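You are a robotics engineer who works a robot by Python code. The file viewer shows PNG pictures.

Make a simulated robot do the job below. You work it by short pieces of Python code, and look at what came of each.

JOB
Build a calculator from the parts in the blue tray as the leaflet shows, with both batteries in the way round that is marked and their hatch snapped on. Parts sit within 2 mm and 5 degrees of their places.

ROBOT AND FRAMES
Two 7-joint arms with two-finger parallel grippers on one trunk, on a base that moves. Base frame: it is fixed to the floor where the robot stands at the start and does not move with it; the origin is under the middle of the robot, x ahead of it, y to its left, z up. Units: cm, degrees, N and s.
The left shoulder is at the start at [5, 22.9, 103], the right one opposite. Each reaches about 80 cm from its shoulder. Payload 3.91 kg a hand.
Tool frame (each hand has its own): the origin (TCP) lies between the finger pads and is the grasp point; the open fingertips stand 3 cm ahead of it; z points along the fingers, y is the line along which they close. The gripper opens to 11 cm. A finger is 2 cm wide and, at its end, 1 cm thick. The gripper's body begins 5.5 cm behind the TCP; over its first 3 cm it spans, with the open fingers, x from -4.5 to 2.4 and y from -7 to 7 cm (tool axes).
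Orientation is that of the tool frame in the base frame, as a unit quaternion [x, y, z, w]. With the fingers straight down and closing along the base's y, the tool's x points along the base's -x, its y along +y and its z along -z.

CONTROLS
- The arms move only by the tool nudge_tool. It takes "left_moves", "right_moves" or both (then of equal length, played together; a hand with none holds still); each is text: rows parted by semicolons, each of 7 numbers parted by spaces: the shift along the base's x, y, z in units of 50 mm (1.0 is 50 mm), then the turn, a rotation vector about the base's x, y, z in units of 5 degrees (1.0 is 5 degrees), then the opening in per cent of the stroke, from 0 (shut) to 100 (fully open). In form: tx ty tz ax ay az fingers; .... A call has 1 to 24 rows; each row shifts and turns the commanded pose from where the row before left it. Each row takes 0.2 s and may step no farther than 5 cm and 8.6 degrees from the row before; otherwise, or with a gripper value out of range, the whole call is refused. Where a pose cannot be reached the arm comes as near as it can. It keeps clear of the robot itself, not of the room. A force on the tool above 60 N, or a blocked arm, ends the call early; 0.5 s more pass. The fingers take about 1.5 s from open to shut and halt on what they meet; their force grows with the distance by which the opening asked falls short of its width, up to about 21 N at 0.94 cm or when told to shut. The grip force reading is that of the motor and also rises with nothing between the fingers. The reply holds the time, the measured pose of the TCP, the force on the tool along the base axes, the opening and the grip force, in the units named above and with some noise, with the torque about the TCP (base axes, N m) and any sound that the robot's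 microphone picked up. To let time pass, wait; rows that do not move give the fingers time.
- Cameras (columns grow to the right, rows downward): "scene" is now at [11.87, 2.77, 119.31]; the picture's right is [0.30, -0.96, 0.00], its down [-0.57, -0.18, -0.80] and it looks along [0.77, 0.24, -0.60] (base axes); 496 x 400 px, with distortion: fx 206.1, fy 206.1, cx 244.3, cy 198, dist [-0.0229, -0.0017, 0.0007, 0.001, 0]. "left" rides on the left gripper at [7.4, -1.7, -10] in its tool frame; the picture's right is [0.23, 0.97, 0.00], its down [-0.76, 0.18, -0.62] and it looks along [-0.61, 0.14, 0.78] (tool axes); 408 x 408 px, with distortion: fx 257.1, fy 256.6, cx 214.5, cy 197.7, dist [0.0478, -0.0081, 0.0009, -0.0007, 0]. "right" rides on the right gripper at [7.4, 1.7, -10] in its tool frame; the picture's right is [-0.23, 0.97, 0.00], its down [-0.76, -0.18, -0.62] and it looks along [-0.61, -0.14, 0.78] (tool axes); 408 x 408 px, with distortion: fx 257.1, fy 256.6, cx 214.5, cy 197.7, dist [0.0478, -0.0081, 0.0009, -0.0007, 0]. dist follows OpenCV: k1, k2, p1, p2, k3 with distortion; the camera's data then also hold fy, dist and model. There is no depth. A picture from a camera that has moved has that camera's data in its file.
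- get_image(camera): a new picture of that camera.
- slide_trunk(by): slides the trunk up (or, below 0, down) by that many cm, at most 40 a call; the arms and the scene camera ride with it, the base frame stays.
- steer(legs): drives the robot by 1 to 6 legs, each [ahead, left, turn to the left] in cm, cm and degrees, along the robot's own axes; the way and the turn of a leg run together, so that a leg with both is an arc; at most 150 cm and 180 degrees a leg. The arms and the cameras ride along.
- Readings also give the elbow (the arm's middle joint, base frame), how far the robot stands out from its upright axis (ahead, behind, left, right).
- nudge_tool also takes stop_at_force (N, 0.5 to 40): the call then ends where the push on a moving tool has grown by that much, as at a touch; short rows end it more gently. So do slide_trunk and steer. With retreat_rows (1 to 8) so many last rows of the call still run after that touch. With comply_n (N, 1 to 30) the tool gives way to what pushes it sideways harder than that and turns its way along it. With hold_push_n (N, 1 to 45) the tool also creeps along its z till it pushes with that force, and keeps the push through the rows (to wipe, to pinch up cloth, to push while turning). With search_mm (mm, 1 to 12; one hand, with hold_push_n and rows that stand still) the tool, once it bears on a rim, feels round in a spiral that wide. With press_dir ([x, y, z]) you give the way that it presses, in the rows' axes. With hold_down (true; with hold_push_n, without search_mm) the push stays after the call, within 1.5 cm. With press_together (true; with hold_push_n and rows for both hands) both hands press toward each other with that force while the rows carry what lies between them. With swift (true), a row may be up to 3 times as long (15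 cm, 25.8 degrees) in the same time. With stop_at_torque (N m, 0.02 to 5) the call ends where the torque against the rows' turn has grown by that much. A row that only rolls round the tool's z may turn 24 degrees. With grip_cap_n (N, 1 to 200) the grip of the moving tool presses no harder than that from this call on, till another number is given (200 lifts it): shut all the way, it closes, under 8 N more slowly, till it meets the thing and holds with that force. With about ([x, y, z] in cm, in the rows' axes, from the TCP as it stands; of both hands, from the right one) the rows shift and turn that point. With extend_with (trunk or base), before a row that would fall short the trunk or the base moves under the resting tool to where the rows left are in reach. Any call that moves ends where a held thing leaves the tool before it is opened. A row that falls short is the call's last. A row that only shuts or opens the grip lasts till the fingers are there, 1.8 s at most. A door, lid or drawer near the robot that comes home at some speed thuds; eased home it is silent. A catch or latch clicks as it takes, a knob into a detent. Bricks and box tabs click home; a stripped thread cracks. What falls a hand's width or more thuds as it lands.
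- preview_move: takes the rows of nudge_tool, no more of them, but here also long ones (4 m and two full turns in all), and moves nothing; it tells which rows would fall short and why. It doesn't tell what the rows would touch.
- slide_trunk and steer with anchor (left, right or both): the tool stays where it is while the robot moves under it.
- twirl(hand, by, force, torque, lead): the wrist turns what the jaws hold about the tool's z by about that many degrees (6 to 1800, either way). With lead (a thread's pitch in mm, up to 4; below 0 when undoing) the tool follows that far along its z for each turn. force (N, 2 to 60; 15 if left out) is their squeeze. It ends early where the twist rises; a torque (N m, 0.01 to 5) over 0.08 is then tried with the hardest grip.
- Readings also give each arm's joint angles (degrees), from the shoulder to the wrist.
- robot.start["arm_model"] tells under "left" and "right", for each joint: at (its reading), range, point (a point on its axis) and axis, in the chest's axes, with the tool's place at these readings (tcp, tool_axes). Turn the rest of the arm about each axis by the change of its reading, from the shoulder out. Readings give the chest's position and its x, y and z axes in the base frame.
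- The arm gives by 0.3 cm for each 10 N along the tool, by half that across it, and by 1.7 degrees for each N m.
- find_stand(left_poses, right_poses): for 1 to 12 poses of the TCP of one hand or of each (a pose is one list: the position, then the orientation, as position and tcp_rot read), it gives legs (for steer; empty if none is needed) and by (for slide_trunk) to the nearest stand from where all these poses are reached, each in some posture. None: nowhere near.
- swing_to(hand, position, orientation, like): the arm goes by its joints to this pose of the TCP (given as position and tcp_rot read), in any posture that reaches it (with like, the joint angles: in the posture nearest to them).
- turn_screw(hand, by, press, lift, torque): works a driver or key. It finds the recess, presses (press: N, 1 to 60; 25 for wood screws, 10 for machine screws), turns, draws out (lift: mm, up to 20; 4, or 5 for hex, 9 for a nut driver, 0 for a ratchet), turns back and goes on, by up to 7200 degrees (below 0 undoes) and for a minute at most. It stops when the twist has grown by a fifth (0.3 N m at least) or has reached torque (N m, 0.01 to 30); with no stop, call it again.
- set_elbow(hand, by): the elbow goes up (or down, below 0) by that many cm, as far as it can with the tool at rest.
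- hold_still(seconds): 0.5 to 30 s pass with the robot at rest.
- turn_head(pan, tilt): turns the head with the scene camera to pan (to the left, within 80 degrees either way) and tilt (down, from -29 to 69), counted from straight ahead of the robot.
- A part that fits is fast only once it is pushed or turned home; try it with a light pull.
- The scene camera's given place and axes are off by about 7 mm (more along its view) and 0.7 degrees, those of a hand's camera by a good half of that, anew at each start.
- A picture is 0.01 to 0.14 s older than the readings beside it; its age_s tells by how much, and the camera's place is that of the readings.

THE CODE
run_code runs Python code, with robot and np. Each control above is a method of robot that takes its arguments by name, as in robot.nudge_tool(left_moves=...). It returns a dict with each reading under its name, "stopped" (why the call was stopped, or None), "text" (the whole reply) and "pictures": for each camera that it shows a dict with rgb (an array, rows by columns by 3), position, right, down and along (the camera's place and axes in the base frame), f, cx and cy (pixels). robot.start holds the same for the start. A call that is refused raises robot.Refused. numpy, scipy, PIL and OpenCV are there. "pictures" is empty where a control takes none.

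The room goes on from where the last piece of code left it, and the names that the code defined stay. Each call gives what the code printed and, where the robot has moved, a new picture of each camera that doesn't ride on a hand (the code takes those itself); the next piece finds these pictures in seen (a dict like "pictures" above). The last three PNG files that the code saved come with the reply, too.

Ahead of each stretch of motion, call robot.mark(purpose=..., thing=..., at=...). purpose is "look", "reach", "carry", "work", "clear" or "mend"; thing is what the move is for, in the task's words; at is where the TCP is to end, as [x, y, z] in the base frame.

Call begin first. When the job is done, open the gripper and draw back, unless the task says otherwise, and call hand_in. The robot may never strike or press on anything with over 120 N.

Request:
begin()

```text
The code runs in /workdir/runs/start0.
clock: 0.0
left_position: [36.52, 29.47, 99.78]
left_tcp_rot: [-0.001, 1.0, 0.0, 0.001]
left_force: [-1.0, -0.2, 0.4]
left_torque: [-0.03, 0.0, -0.01]
left_grip_width: 11.01
left_gripper_force: 0.1
left_joint angles: [-18.4, 125.5, 33.3, 115.5, 124.6, -84.7, 39.9]
left_elbow: [12.65, 47.23, 120.28]
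right_position: [28.19, -6.11, 108.11]
right_tcp_rot: [0.0, 1.0, 0.0, 0.0]
right_force: [0.0, -0.5, 0.2]
right_torque: [0.03, 0.01, -0.03]
right_grip_width: 11.02
right_gripper_force: 0.0
right_joint angles: [108.5, 21.3, -59.5, 112.2, -57.0, 115.2, -76.7]
right_elbow: [32.69, -32.33, 113.46]
trunk travel left (down, up): [-25.0, 25.3]
robot x, y, heading: [0.29, 0.26, -0.1]
stands out: [41.4, 29.5, 55.0, 39.1]
chest position: [-0.04, 0.04, 103.03]
chest axes: [[1.0, 0.0, 0.0], [0.0, 1.0, 0.0], [0.0, 0.0, 1.0]]
head pan, tilt: [17.2, 36.7]
at 0 s; pictures: scene
```

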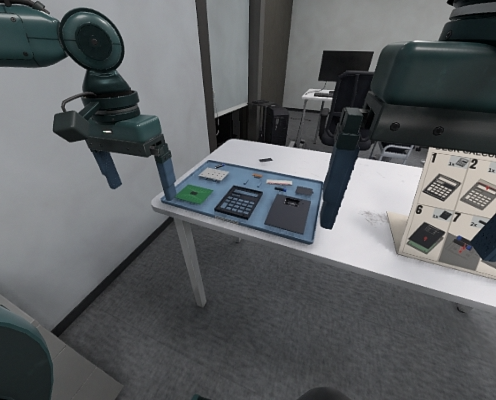

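```python
from PIL import Image
import cv2, json
print({k:(v if k not in('pictures','arm_model','text') else '...') for k,v in robot.start.items()})
print(robot.start['arm_model'])
def save(p,name,scale=2,crop=None):
    im=Image.fromarray(p['rgb'].astype(np.uint8))
    if crop: im=im.crop(crop)
    im=im.resize((int(im.width*scale),int(im.height*scale)),Image.LANCZOS)
    im.save(name)
for c in ['scene','left','right']:
    r=robot.get_image(camera=c)
    p=r['pictures'][c]
    print(c,{k:v for k,v in p.items() if k!='rgb'})
    save(p,c+'.png',2.5)
```

```text
{'stopped': None, 'text': '...', 'clock': 0.0, 'left_position': [36.52, 29.47, 99.78], 'left_tcp_rot': [-0.001, 1.0, 0.0, 0.001], 'left_force': [-1.0, -0.2, 0.4], 'left_torque': [-0.03, 0.0, -0.01], 'left_grip_width': 11.01, 'left_gripper_force': 0.1, 'left_joint angles': [-18.4, 125.5, 33.3, 115.5, 124.6, -84.7, 39.9], 'left_elbow': [12.65, 47.23, 120.28], 'right_position': [28.19, -6.11, 108.11], 'right_tcp_rot': [0.0, 1.0, 0.0, 0.0], 'right_force': [0.0, -0.5, 0.2], 'right_torque': [0.03, 0.01, -0.03], 'right_grip_width': 11.02, 'right_gripper_force': 0.0, 'right_joint angles': [108.5, 21.3, -59.5, 112.2, -57.0, 115.2, -76.7], 'right_elbow': [32.69, -32.33, 113.46], 'trunk travel left (down, up)': [-25.0, 25.3], 'robot x, y, heading': [0.29, 0.26, -0.1], 'stands out': [41.4, 29.5, 55.0, 39.1], 'chest position': [-0.04, 0.04, 103.03], 'chest axes': [[1.0, 0.0, 0.0], [0.0, 1.0, 0.0], [0.0, 0.0, 1.0]], 'head pan, tilt': [17.2, 36.7], 'pictures': '...', 'arm_model': '...'}
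{'left': {'at': [-18.38, 125.49, 33.26, 115.5, 124.63, -84.68, 39.92], 'range': [[-66.0, 170.0], [-23.0, 147.0], [-147.0, 147.0], [2.0, 144.0], [-164.0, 164.0], [-115.0, 115.0], [-172.0, 172.0]], 'point': [[5.0, 16.46, 0.0], [5.0, 22.9, 0.0], [6.7, 30.47, 5.12], [12.54, 47.5, 17.4], [21.02, 42.57, 17.64], [36.61, 29.56, 15.75], [36.62, 29.56, 10.25]], 'axis': [[0.0, -1.0, 0.0], [0.949, 0.0, -0.3153], [-0.1831, -0.8142, -0.551], [0.3058, 0.4855, -0.819], [-0.7645, 0.6379, 0.0927], [-0.6407, -0.7678, -0.0006], [-0.0004, -0.0004, 1.0]], 'slides': [False, False, False, False, False, False, False], 'tcp': [36.62, 29.57, -3.25], 'tool_axes': [[-1.0, -0.0013, -0.0004], [-0.0013, 1.0, 0.0004], [0.0004, 0.0004, -1.0]]}, 'right': {'at': [108.52, 21.26, -59.53, 112.17, -56.97, 115.16, -76.72], 'range': [[-66.0, 170.0], [-23.0, 147.0], [-147.0, 147.0], [2.0, 144.0], [-164.0, 164.0], [-115.0, 115.0], [-172.0, 172.0]], 'point': [[5.0, -16.46, 0.0], [5.0, -22.9, 0.0], [13.22, -26.27, 2.75], [32.66, -32.54, 10.34], [32.4, -24.15, 15.41], [28.16, -6.18, 24.09], [28.16, -6.18, 18.59]], 'axis': [[0.0, -1.0, 0.0], [0.3176, 0.0, -0.9482], [0.8837, -0.3627, 0.296], [-0.4481, -0.4726, 0.7589], [-0.2082, 0.8807, 0.4255], [-0.9731, -0.2302, 0.0003], [-0.0004, 0.0003, -1.0]], 'slides': [False, False, False, False, False, False, False], 'tcp': [28.15, -6.18, 5.09], 'tool_axes': [[-1.0, -0.0005, 0.0004], [-0.0005, 1.0, 0.0003], [-0.0004, 0.0003, -1.0]]}}
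scene {'position': array([ 11.87,   2.77, 119.31]), 'right': array([ 0.2963, -0.9551,  0.    ]), 'down': array([-0.5713, -0.1772, -0.8014]), 'along': array([ 0.7654,  0.2374, -0.5981]), 'f': 206.1, 'cx': 244.3, 'cy': 198.0, 'fy': 206.1, 'dist': array([-0.0229, -0.0017,  0.0007,  0.001 ,  0.    ]), 'model': 'radial', 'age_s': 0.094}
left {'position': array([ 29.34,  27.92, 109.89]), 'right': array([-2.273e-01,  9.738e-01, -7.000e-04]), 'down': array([0.7611, 0.1781, 0.6238]), 'along': array([ 0.6075,  0.1412, -0.7817]), 'f': 257.1, 'cx': 214.5, 'cy': 197.7, 'fy': 256.6, 'dist': array([ 0.0478, -0.0081,  0.0009, -0.0007,  0.    ]), 'model': 'radial', 'age_s': 0.082}
right {'position': array([ 20.8 ,  -4.4 , 118.23]), 'right': array([ 2.260e-01,  9.742e-01, -4.000e-04]), 'down': array([ 0.7621, -0.1766,  0.6229]), 'along': array([ 0.6067, -0.1411, -0.7823]), 'f': 257.1, 'cx': 214.5, 'cy': 197.7, 'fy': 256.6, 'dist': array([ 0.0478, -0.0081,  0.0009, -0.0007,  0.    ]), 'model': 'radial', 'age_s': 0.085}
at 0 s; pictures: scene.png, left.png, right.png
```

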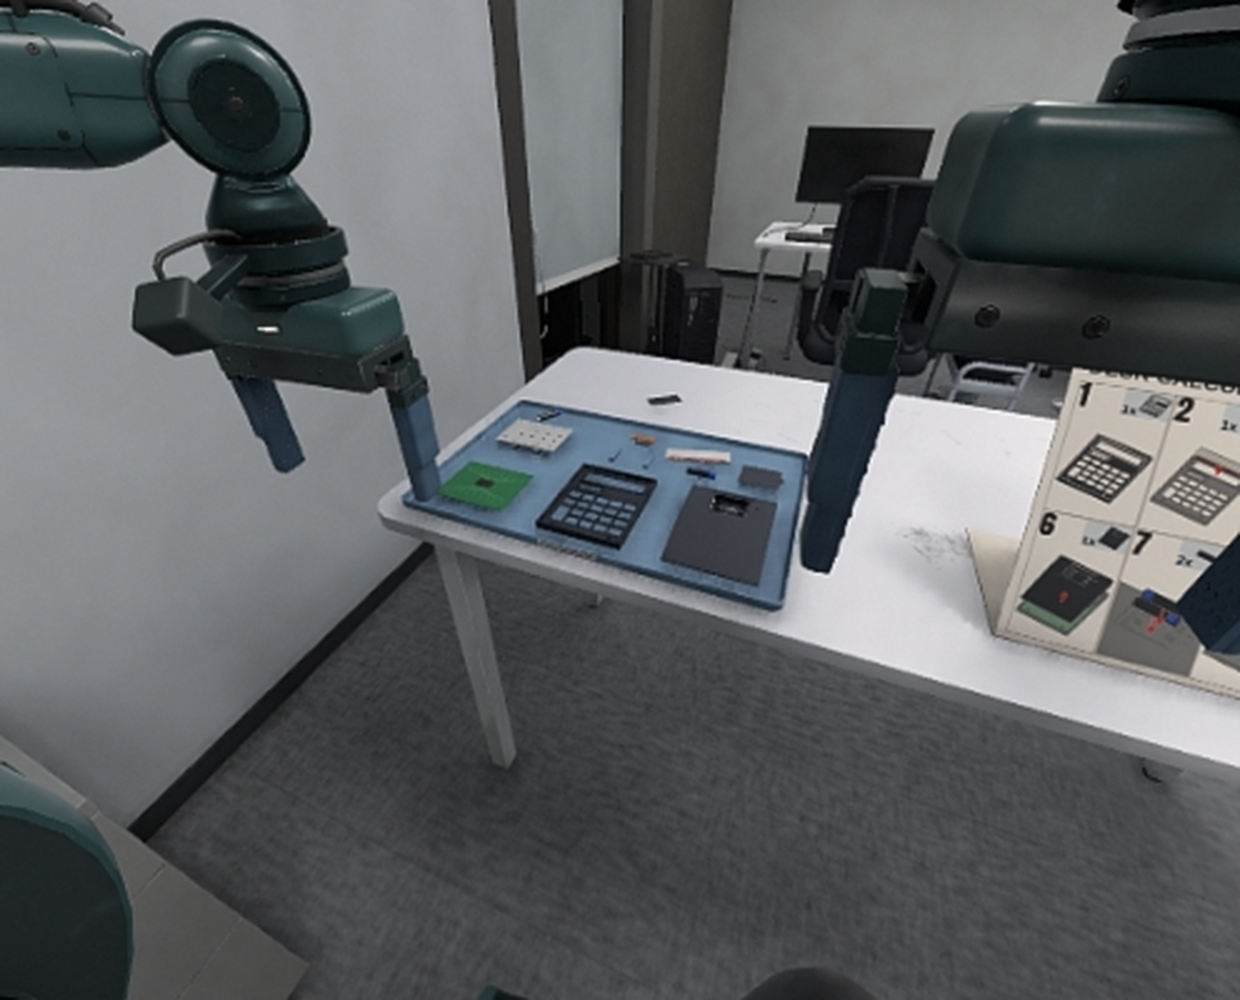

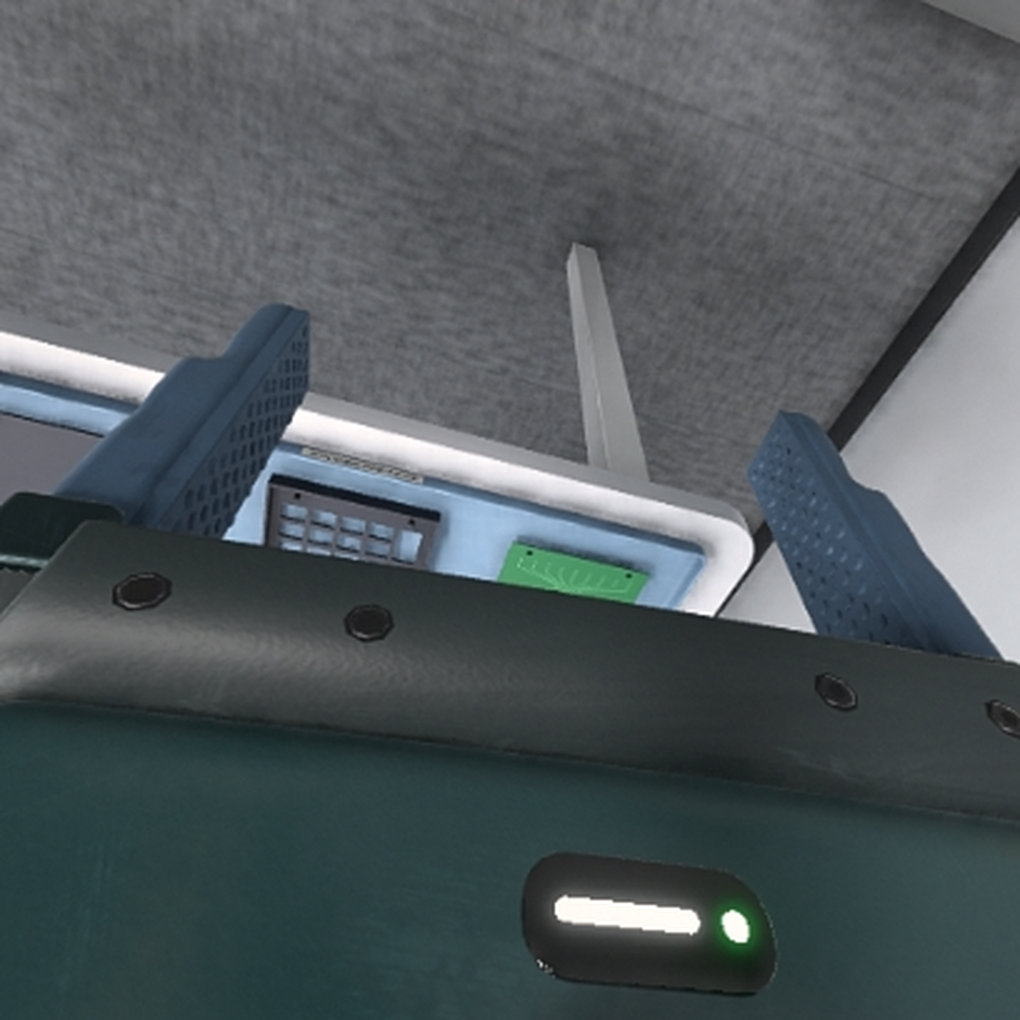

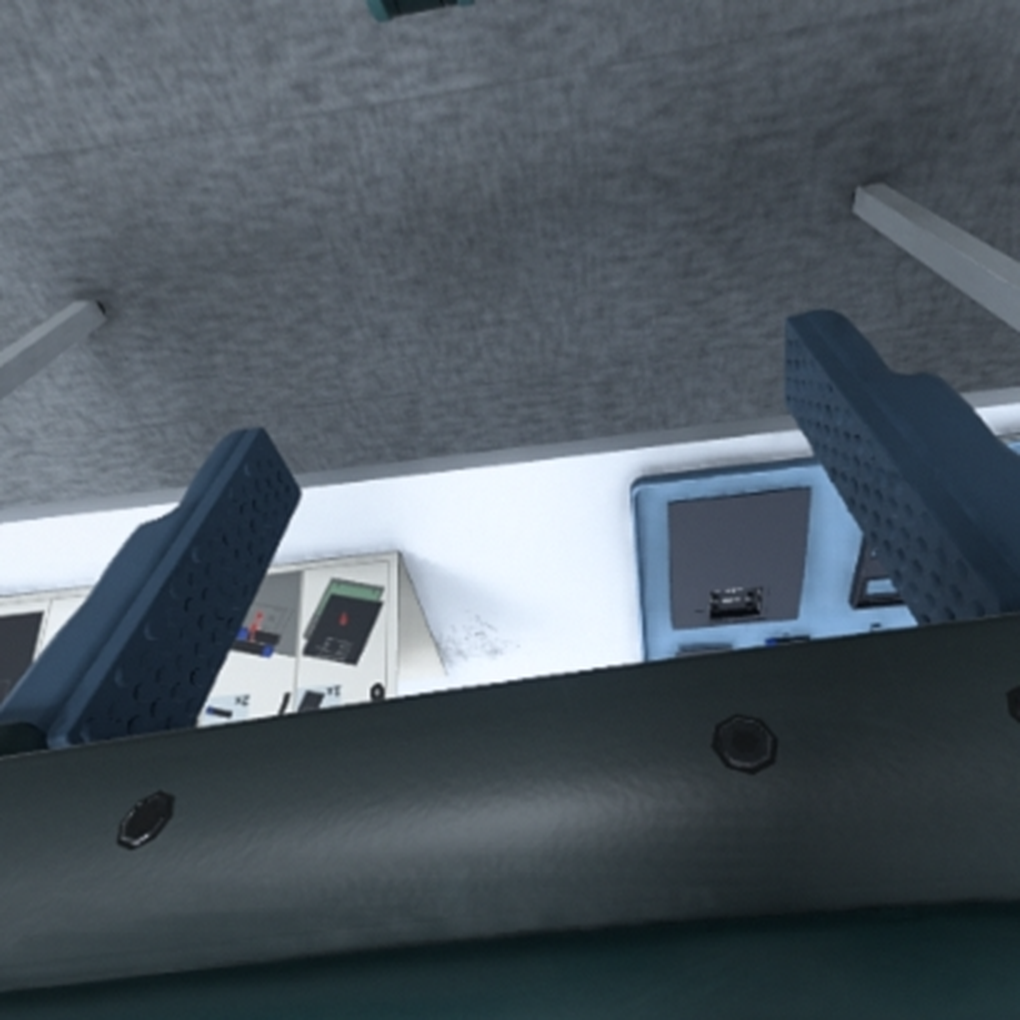

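```python
from scipy.spatial.transform import Rotation as Rot
np.set_printoptions(precision=3,suppress=True,linewidth=160)
def K(p): return np.array([[p['f'],0,p['cx']],[0,p.get('fy',p['f']),p['cy']],[0,0,1.]])
def Rc(p): return np.array([p['right'],p['down'],p['along']])
def ray(p,uv):
    uv=np.array(uv,float).reshape(-1,1,2)
    n=cv2.undistortPoints(uv,K(p),np.array(p['dist'])).reshape(-1,2)
    d=np.c_[n,np.ones(len(n))]@Rc(p)
    return d/np.linalg.norm(d,axis=1)[:,None]
def onz(p,uv,z):
    d=ray(p,uv); o=np.array(p['position'])
    return o+d*((z-o[2])/d[:,2])[:,None]
def proj(p,P):
    P=np.array(P,float).reshape(-1,3)
    c=(P-np.array(p['position']))@Rc(p).T
    x=c[:,0]/c[:,2];y=c[:,1]/c[:,2]
    k1,k2,p1,p2,k3=p['dist'];r2=x*x+y*y
    f=1+k1*r2+k2*r2*r2+k3*r2**3
    xd=x*f+2*p1*x*y+p2*(r2+2*x*x); yd=y*f+p1*(r2+2*y*y)+2*p2*x*y
    return np.c_[xd*p['f']+p['cx'],yd*p.get('fy',p['f'])+p['cy']]
def tri(obs):
    A=np.zeros((3,3));b=np.zeros(3)
    for p,uv in obs:
        d=ray(p,uv)[0];M=np.eye(3)-np.outer(d,d);A+=M;b+=M@np.array(p['position'])
    X=np.linalg.solve(A,b)
    return X,[float(np.linalg.norm(proj(p,X)[0]-np.array(uv))) for p,uv in obs]
def shot(c,n=1):
    ps=[robot.get_image(camera=c)['pictures'][c] for i in range(n)]
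    p=dict(ps[-1]); p['rgb']=np.mean([q['rgb'].astype(float) for q in ps],0)
    for k in ['position','right','down','along']: p[k]=np.mean([q[k] for q in ps],0)
    return p
S0=shot('scene',4);L0=shot('left',2);R0=shot('right',2)
print(robot.get_image(camera='scene').keys())
u=lambda x,y,s=2.5:((x+.5)/s-.5,(y+.5)/s-.5)
print(tri([(S0,u(757,584)),(R0,u(668,502))]))
print(tri([(S0,u(663,560)),(R0,u(810,488))]))
print(tri([(S0,u(780,608)),(R0,u(633,482))]))
print(tri([(S0,u(996,634)),(R0,u(399,551))]))
print(tri([(S0,u(500,511)),(L0,u(515,543))]))
print(tri([(S0,u(441,494)),(L0,u(649,571))]))
save(S0,'a.png',6,(150,140,340,260))
save(S0,'b.png',6,(380,130,496,290))
```

```text
dict_keys(['stopped', 'text', 'taken', 'pictures'])
(array([59.556, -1.195, 72.682]), [0.18955299218310528, 0.2588547145806394])
(array([59.99 , 10.86 , 73.252]), [0.9250084204211922, 1.4017993795438393])
(array([56.381, -4.032, 72.812]), [0.4552772234281721, 0.5837963601328029])
(array([ 58.955, -26.989,  73.497]), [1.1421978964452575, 1.1492632199760378])
(array([60.201, 33.591, 75.747]), [0.8200271649872929, 1.564002921007956])
(array([62.075, 44.426, 74.646]), [0.02868397886464743, 0.06687711444634982])
at 0 s; pictures: a.png, b.png
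```

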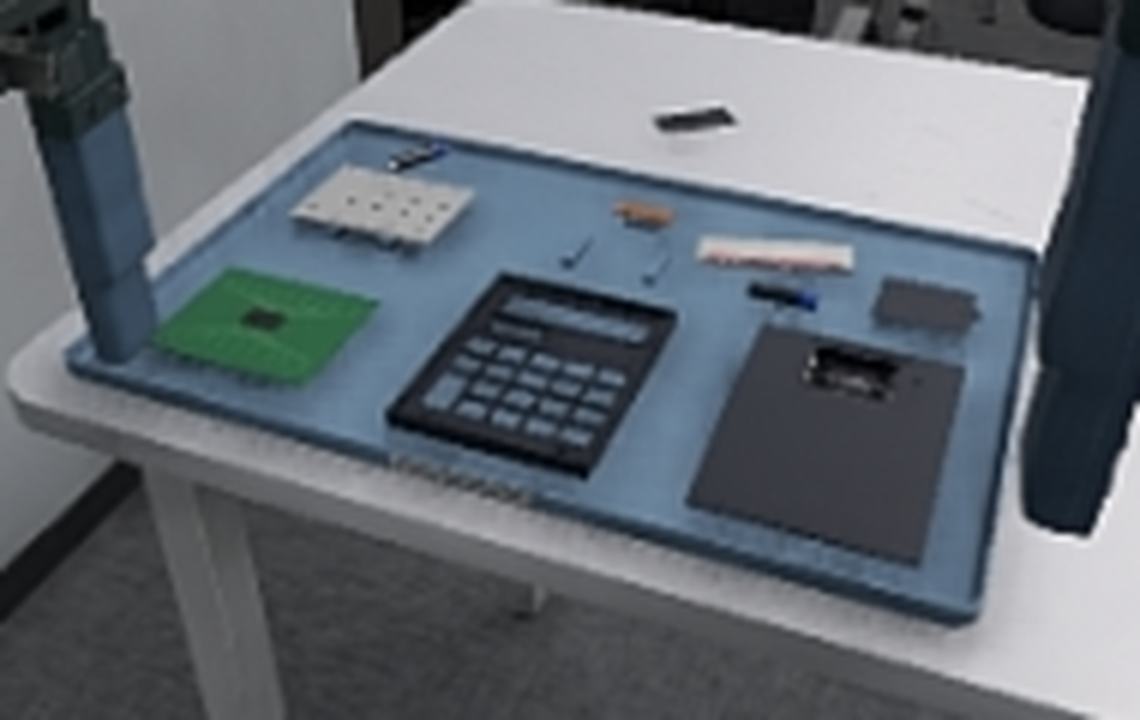

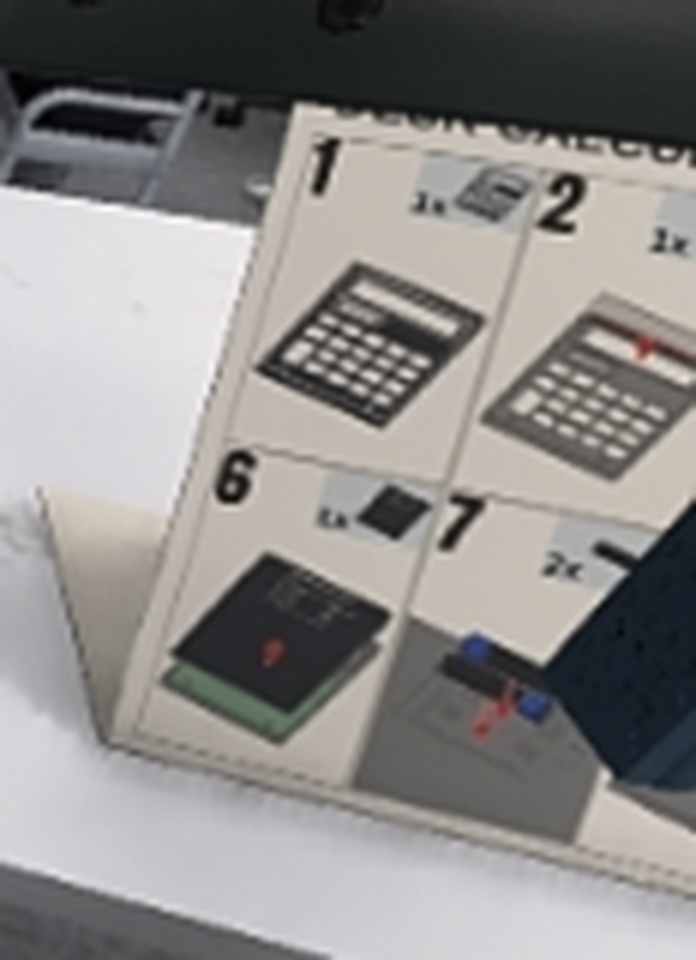

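```python
robot.mark(purpose="look",thing="leaflet",at=[28.2,-6.1,108.1])
r=robot.turn_head(pan=-42,tilt=27)
print(r['text'])
S1=shot('scene',6)
save(S1,'a.png',2.5)
```

```text
clock: 1.7
left_position: [36.52, 29.47, 99.78]
left_tcp_rot: [-0.001, 1.0, 0.0, 0.001]
left_force: [0.3, -0.5, -0.3]
left_torque: [-0.02, 0.0, -0.02]
left_grip_width: 11.01
left_gripper_force: 0.0
left_joint angles: [-18.4, 125.5, 33.3, 115.5, 124.6, -84.7, 39.9]
left_elbow: [12.65, 47.23, 120.28]
right_position: [28.19, -6.11, 108.12]
right_tcp_rot: [0.0, 1.0, 0.0, 0.0]
right_force: [-0.8, 0.5, 0.9]
right_torque: [-0.02, 0.05, 0.02]
right_grip_width: 11.02
right_gripper_force: 0.0
right_joint angles: [108.5, 21.3, -59.5, 112.2, -57.0, 115.2, -76.7]
right_elbow: [32.69, -32.33, 113.46]
trunk travel left (down, up): [-25.0, 25.3]
robot x, y, heading: [0.29, 0.26, -0.1]
stands out: [41.4, 29.5, 55.0, 39.1]
chest position: [-0.04, 0.04, 103.03]
chest axes: [[1.0, 0.0, 0.0], [0.0, 1.0, 0.0], [0.0, 0.0, 1.0]]
head pan, tilt: [-42.1, 27.0]
at 2 s; pictures: scene, a.png
```

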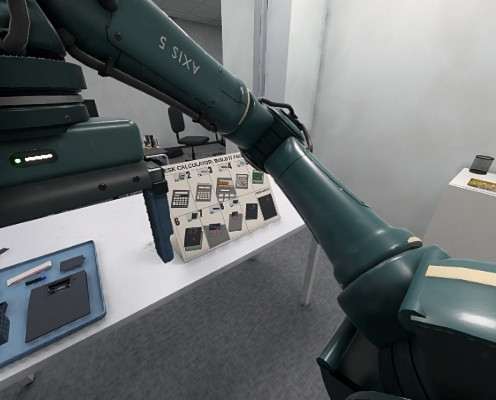

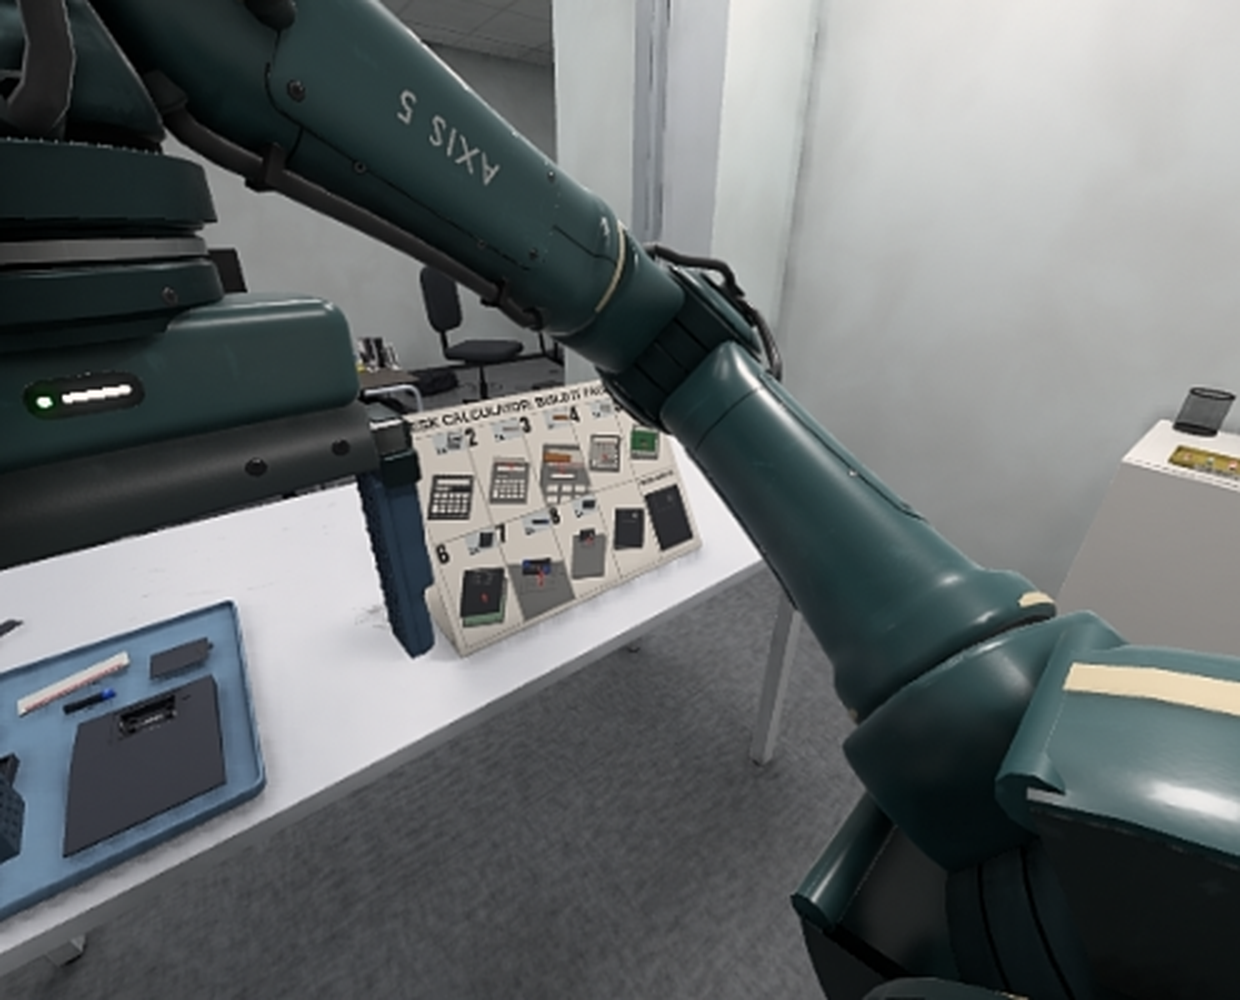

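```python
save(S1,'a.png',9,(155,145,295,270))
print(S1['position'])
print(onz(S1,[u(464,657),u(703,545)],72.3))
print(tri([(S0,u(996,634)),(S1,u(464,657)),(R0,u(399,551))]))
print('edge',onz(S1,[u(300,785),u(700,590)],72.3), onz(S0,[u(400,520),u(1100,725)],72.3))
print('tray',onz(S0,[u(402,500),u(522,400),u(808,453),u(781,605)],73.3))
print('legs',onz(S0,[u(505,768)],0),onz(S1,[u(762,765)],0))
for z in (10,20,30): print('base',onz(R0,[u(420,18)],z),onz(S0,[u(490,990),u(810,970)],z))
d=ray(S0,u(1073,367))[0];o=S0['position'];print(o+d*(-27.3-o[1])/d[1])
```

```text
[ 10.27  -6.63 120.95]
[[ 59.919 -25.733  72.3  ]
 [ 56.365 -69.84   72.3  ]]
(array([ 54.048, -23.825,  78.507]), [1.607365536527841, 2.004308222563843, 3.297197035332427])
edge [[ 54.87   -4.926  72.3  ]
 [ 48.523 -59.417  72.3  ]] [[ 57.423  48.836  72.3  ]
 [ 50.557 -34.897  72.3  ]]
tray [[60.543 50.426 73.3  ]
 [95.953 47.539 73.3  ]
 [92.081 -7.015 73.3  ]
 [56.282 -4.123 73.3  ]]
legs [[58.411 42.634  0.   ]] [[ 47.981 -92.569   0.   ]]
base [[ 21.884 -20.664  10.   ]] [[ 22.301  26.058  10.   ]
 [ 39.652 -21.899  10.   ]]
base [[ 21.784 -19.161  20.   ]] [[ 21.347  23.927  20.   ]
 [ 37.111 -19.642  20.   ]]
base [[ 21.683 -17.658  30.   ]] [[ 20.392  21.797  30.   ]
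 [ 34.569 -17.386  30.   ]]
[ 72.143 -27.3    99.266]
at 2 s; pictures: a.png
```

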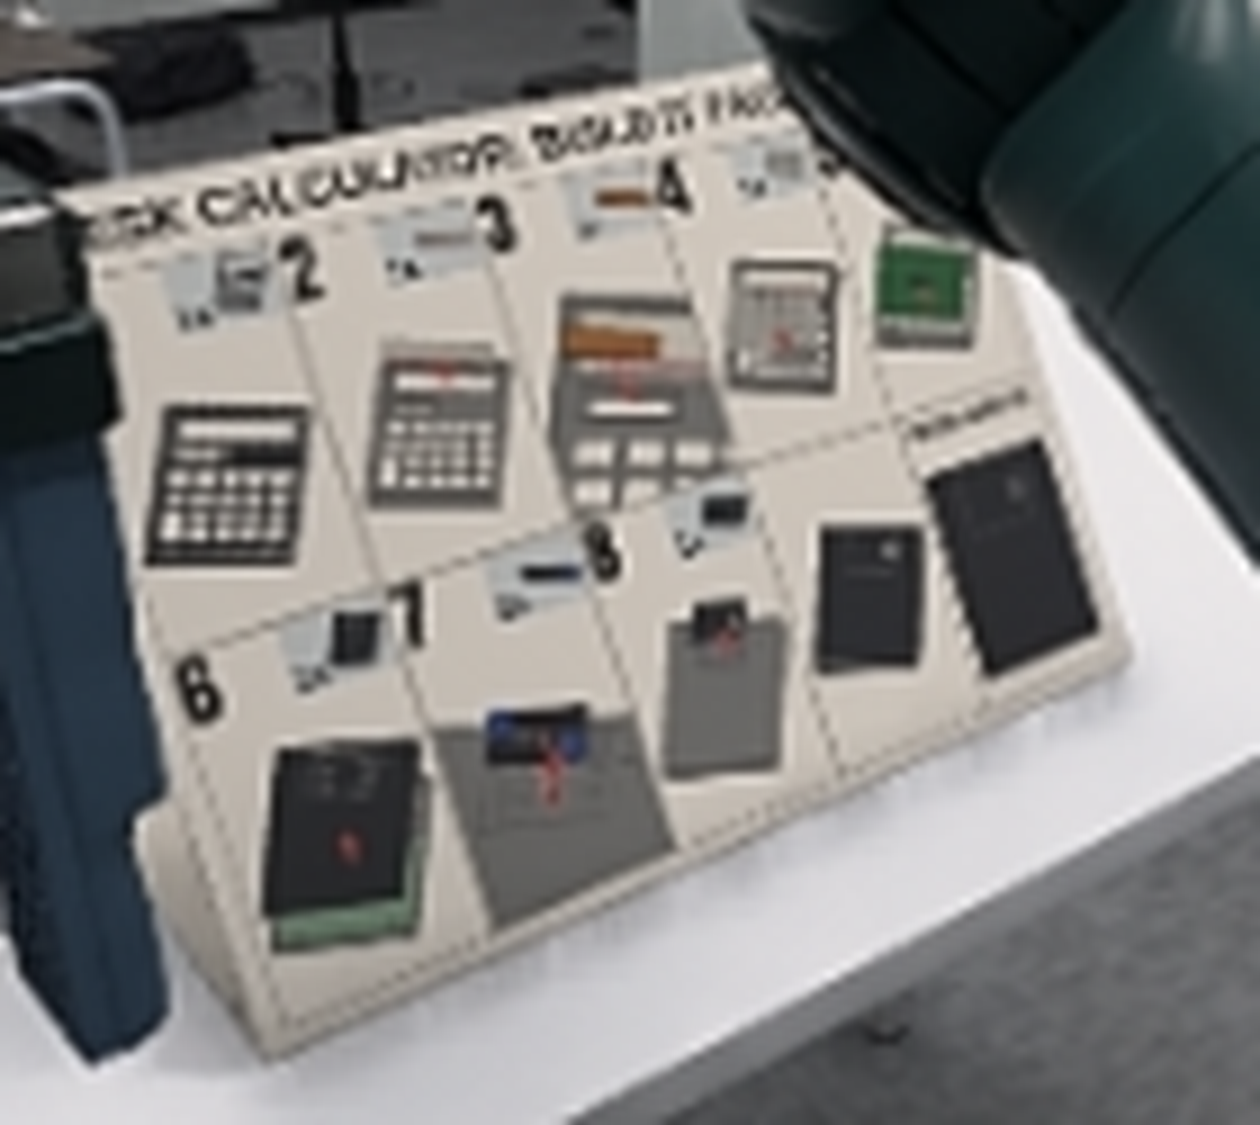

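```python
ST=dict(r)
def upd(r):
    global ST
    ST.update({k:v for k,v in r.items() if k not in('pictures',)}); return r
def pose(h): return np.array(ST[h+'_position'],float),Rot.from_quat(ST[h+'_tcp_rot'])
GR={'left':100.,'right':100.}
CAM={}
for h,p in (('left',L0),('right',R0)):
    P,Q=pose(h); CAM[h]=(Q.inv().apply(p['position']-P),Rc(p)@Q.as_matrix()); print(h,CAM[h])
def down(yaw=0): return Rot.from_euler('z',yaw,degrees=True)*Rot.from_quat([0,1,0,0])
def path(h,pts,Q1=None,g=None,v=3.5,w=7.5,n=None,rnd=3.0,gspan=(0,0.7),rspan=(0,1)):
    P0,Q0=pose(h); Q1=Q0 if Q1 is None else Q1
    W=[P0]+[np.array(p,float) for p in pts]
    poly=[W[0]]
    for i in range(1,len(W)-1):
        a,b,c=W[i-1],W[i],W[i+1]
        la,lc=np.linalg.norm(a-b),np.linalg.norm(c-b)
        A=b+(a-b)/max(la,1e-6)*min(rnd,la*.45);C=b+(c-b)/max(lc,1e-6)*min(rnd,lc*.45)
        poly+=[(1-t)**2*A+2*t*(1-t)*b+t*t*C for t in np.linspace(0,1,8)]
    poly=np.array(poly+[W[-1]]); s=np.r_[0,np.cumsum(np.linalg.norm(np.diff(poly,axis=0),axis=1)+1e-9)]
    rv=(Q1*Q0.inv()).as_rotvec(degrees=True); ang=np.linalg.norm(rv)/(rspan[1]-rspan[0])
    def prof(n):
        x=np.minimum(1,np.minimum(np.arange(1,n+1),np.arange(n,0,-1))/2.5); return np.r_[0,np.cumsum(x)/x.sum()]
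    if n is None:
        n=2
        while np.diff(prof(n)).max()*s[-1]>v or np.diff(prof(n)).max()*ang>w: n+=1
    t=prof(n); X=np.c_[[np.interp(t*s[-1],s,poly[:,k]) for k in range(3)]].T
    tr=np.clip((t-rspan[0])/(rspan[1]-rspan[0]),0,1)
    g=GR[h] if g is None else g
    rows=[]
    for i in range(n):
        tg=np.clip(((i+1)/n-gspan[0])/(gspan[1]-gspan[0]),0,1)
        rows.append(list((X[i+1]-X[i])/5)+list(rv*(tr[i+1]-tr[i])/5)+[GR[h]+(g-GR[h])*tg])
    return rows
def txt(rows): return '; '.join(' '.join('%.4f'%x for x in r) for r in rows)
def brief(r,hs):
    for h in hs:
        P,Q=pose(h); e=(Q*down().inv()).as_euler('ZYX',degrees=True)
        print(h,'P',P,'ypr',e.round(1),'F',r[h+'_force'],'T',r[h+'_torque'],'w',r[h+'_grip_width'],'gf',r[h+'_gripper_force'],'q',r[h+'_joint angles'],'elb',r[h+'_elbow'])
    print('t',r['clock'],'stopped:',r['stopped'],{k:v for k,v in r.items() if k not in robot.start})
def run(left=None,right=None,quiet=False,**kw):
    d={h:x for h,x in(('left',left),('right',right)) if x}
    n=len(next(iter(d.values())))
    for i in range(0,n,24):
        r=upd(robot.nudge_tool(**{h+'_moves':txt(x[i:i+24]) for h,x in d.items()},**kw))
        for h,x in d.items(): GR[h]=x[i:i+24][-1][6]
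        if r['stopped']: break
    if not quiet: brief(r,d)
    return r
def prev(h,rows):
    if len(rows)>24:
        a=np.array(rows);k=int(np.ceil(len(a)/24)); rows=[list(a[i:i+k,:6].sum(0))+[a[i:i+k,6][-1]] for i in range(0,len(a),k)]
    print(robot.preview_move(**{h+'_moves':txt(rows)})['text'])
def tool_for_cam(h,C,along,dn):
    a=np.array(along,float);a/=np.linalg.norm(a);d=np.array(dn,float);d-=a*(a@d);d/=np.linalg.norm(d)
    Rw=np.array([np.cross(d,a),d,a]); Q=Rot.from_matrix(Rw.T@CAM[h][1])
    return np.array(C)-Q.apply(CAM[h][0]),Q
P,Q=tool_for_cam('right',[37,-46.5,99],[np.cos(np.radians(7)),-0.08,-np.sin(np.radians(7))],[0,0,1])
print(P,Q.as_matrix())
rows=path('right',[P],Q);print(len(rows));prev('right',rows)
```

```text
left (array([  7.163,  -1.536, -10.124]), array([[ 0.225,  0.974,  0.   ],
       [-0.763,  0.177, -0.622],
       [-0.606,  0.14 ,  0.783]]))
right (array([  7.39,   1.71, -10.11]), array([[-0.226,  0.974,  0.   ],
       [-0.762, -0.177, -0.623],
       [-0.607, -0.141,  0.782]]))
[ 49.456 -47.495  97.104] [[-0.711 -0.083  0.699]
 [-0.169  0.984 -0.056]
 [-0.683 -0.158 -0.713]]
16
every row is in reach
at 2 s; pictures: scene
```

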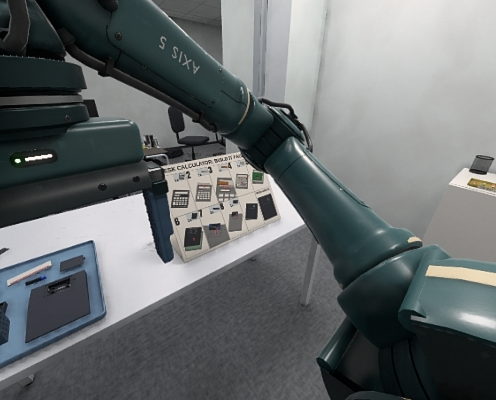

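```python
robot.mark(purpose="look",thing="leaflet",at=[float(x) for x in P])
r=run(right=rows)
R1=shot('right',8)
im=Image.fromarray(R1['rgb'].astype(np.uint8)).rotate(180).resize((1428,1428),Image.LANCZOS);im.save('a.png')
```

```text
right P [ 49.35 -47.43  97.  ] ypr [ 13.4 -42.8 -12.5] F [-0.5, 0.0, 0.4] T [0.01, -0.02, -0.02] w 11.02 gf 0.1 q [98.5, 88.1, -84.7, 106.3, -104.0, 62.6, -167.4] elb [7.96, -53.71, 103.78]
t 5.3 stopped: None {"right joints allow a turn about the tool's z of": [340.0, 0.0]}
at 5 s; pictures: scene, a.png
```

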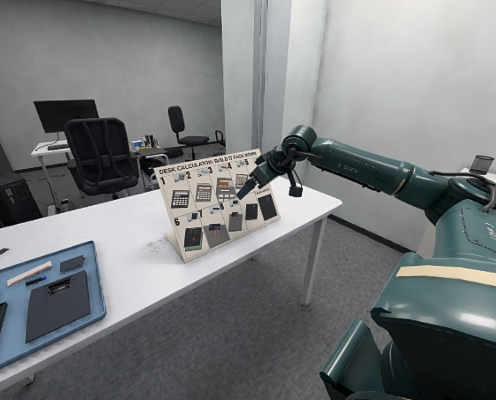

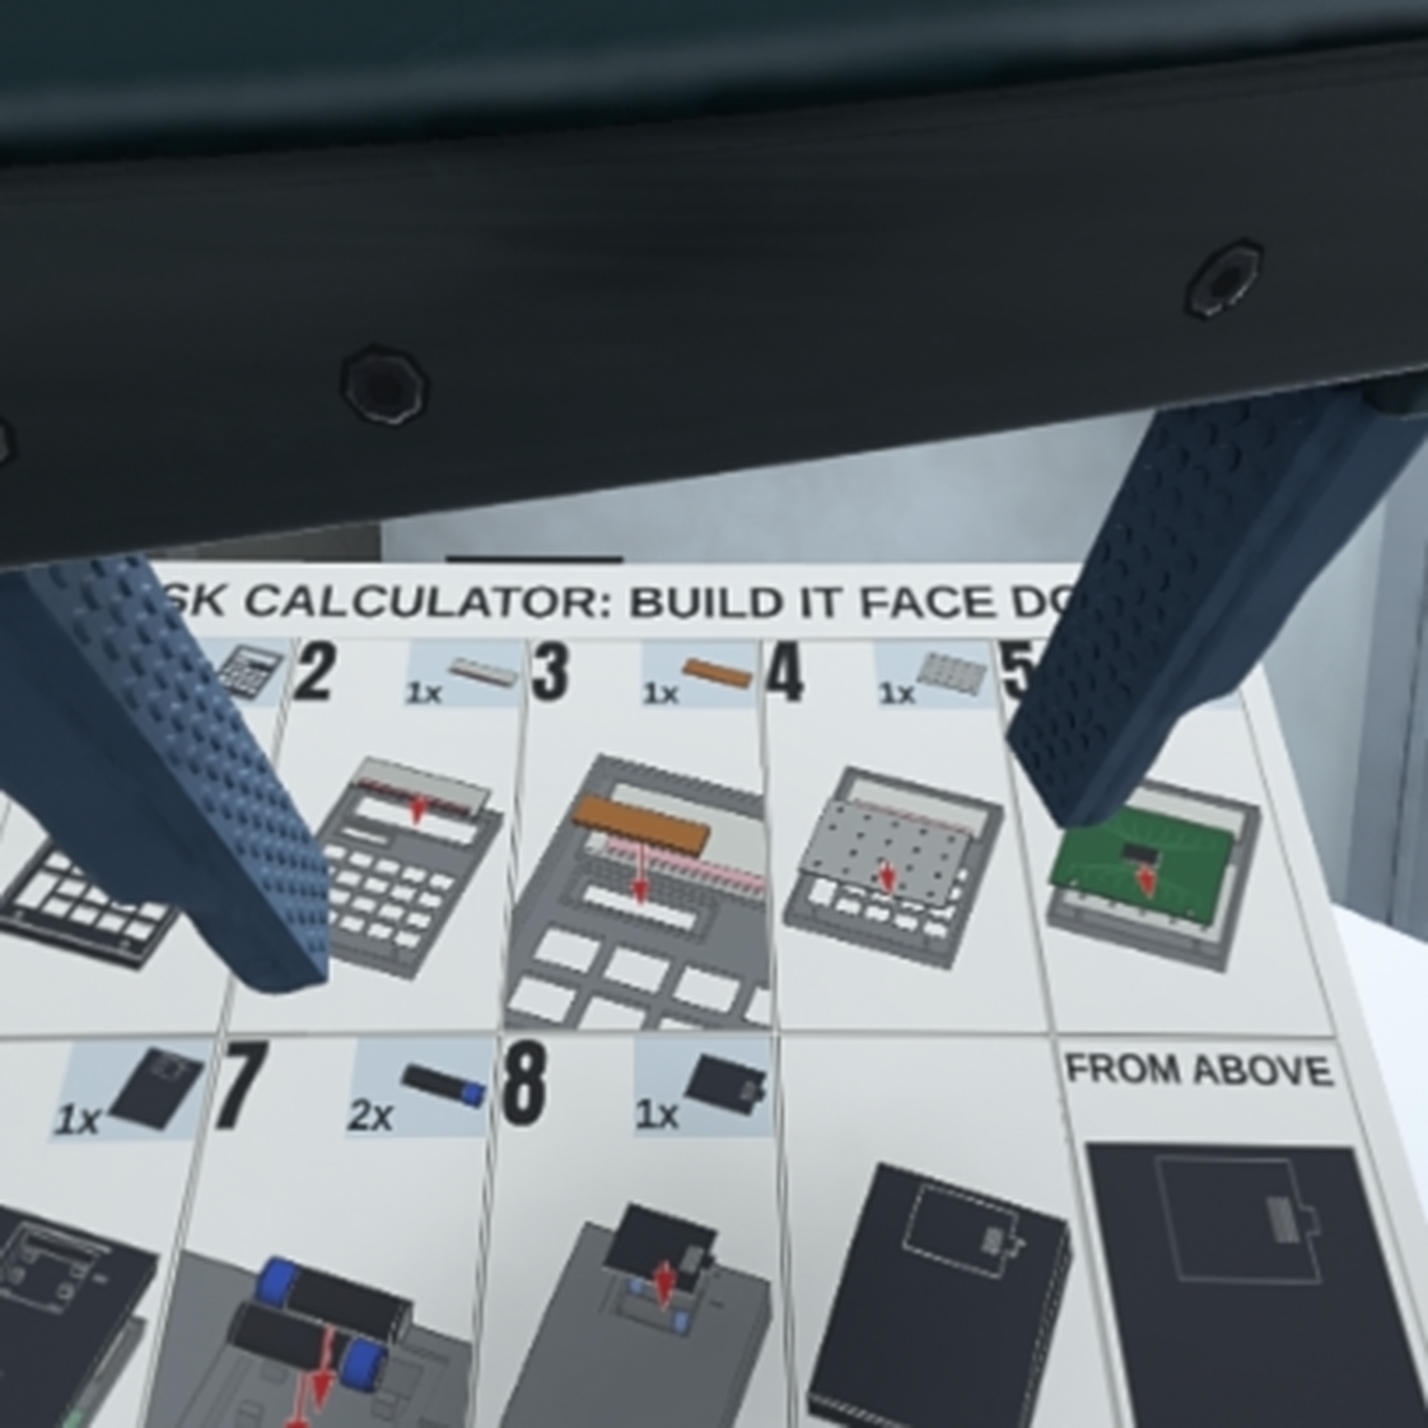

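```python
def savr(p,name,scale=3,crop=None,gamma=1):
    a=255*(np.clip(p['rgb'],0,255)/255)**gamma
    im=Image.fromarray(a.astype(np.uint8)).rotate(180)
    if crop: im=im.crop(crop)
    im.resize((int(im.width*scale),int(im.height*scale)),Image.LANCZOS).save(name)
savr(R1,'a.png',9,(80,180,230,300))
savr(R1,'b.png',9,(215,180,375,300))
savr(R1,'c.png',6,(0,290,240,408),0.7)
```

```text
at 5 s; pictures: a.png, b.png, c.png
```

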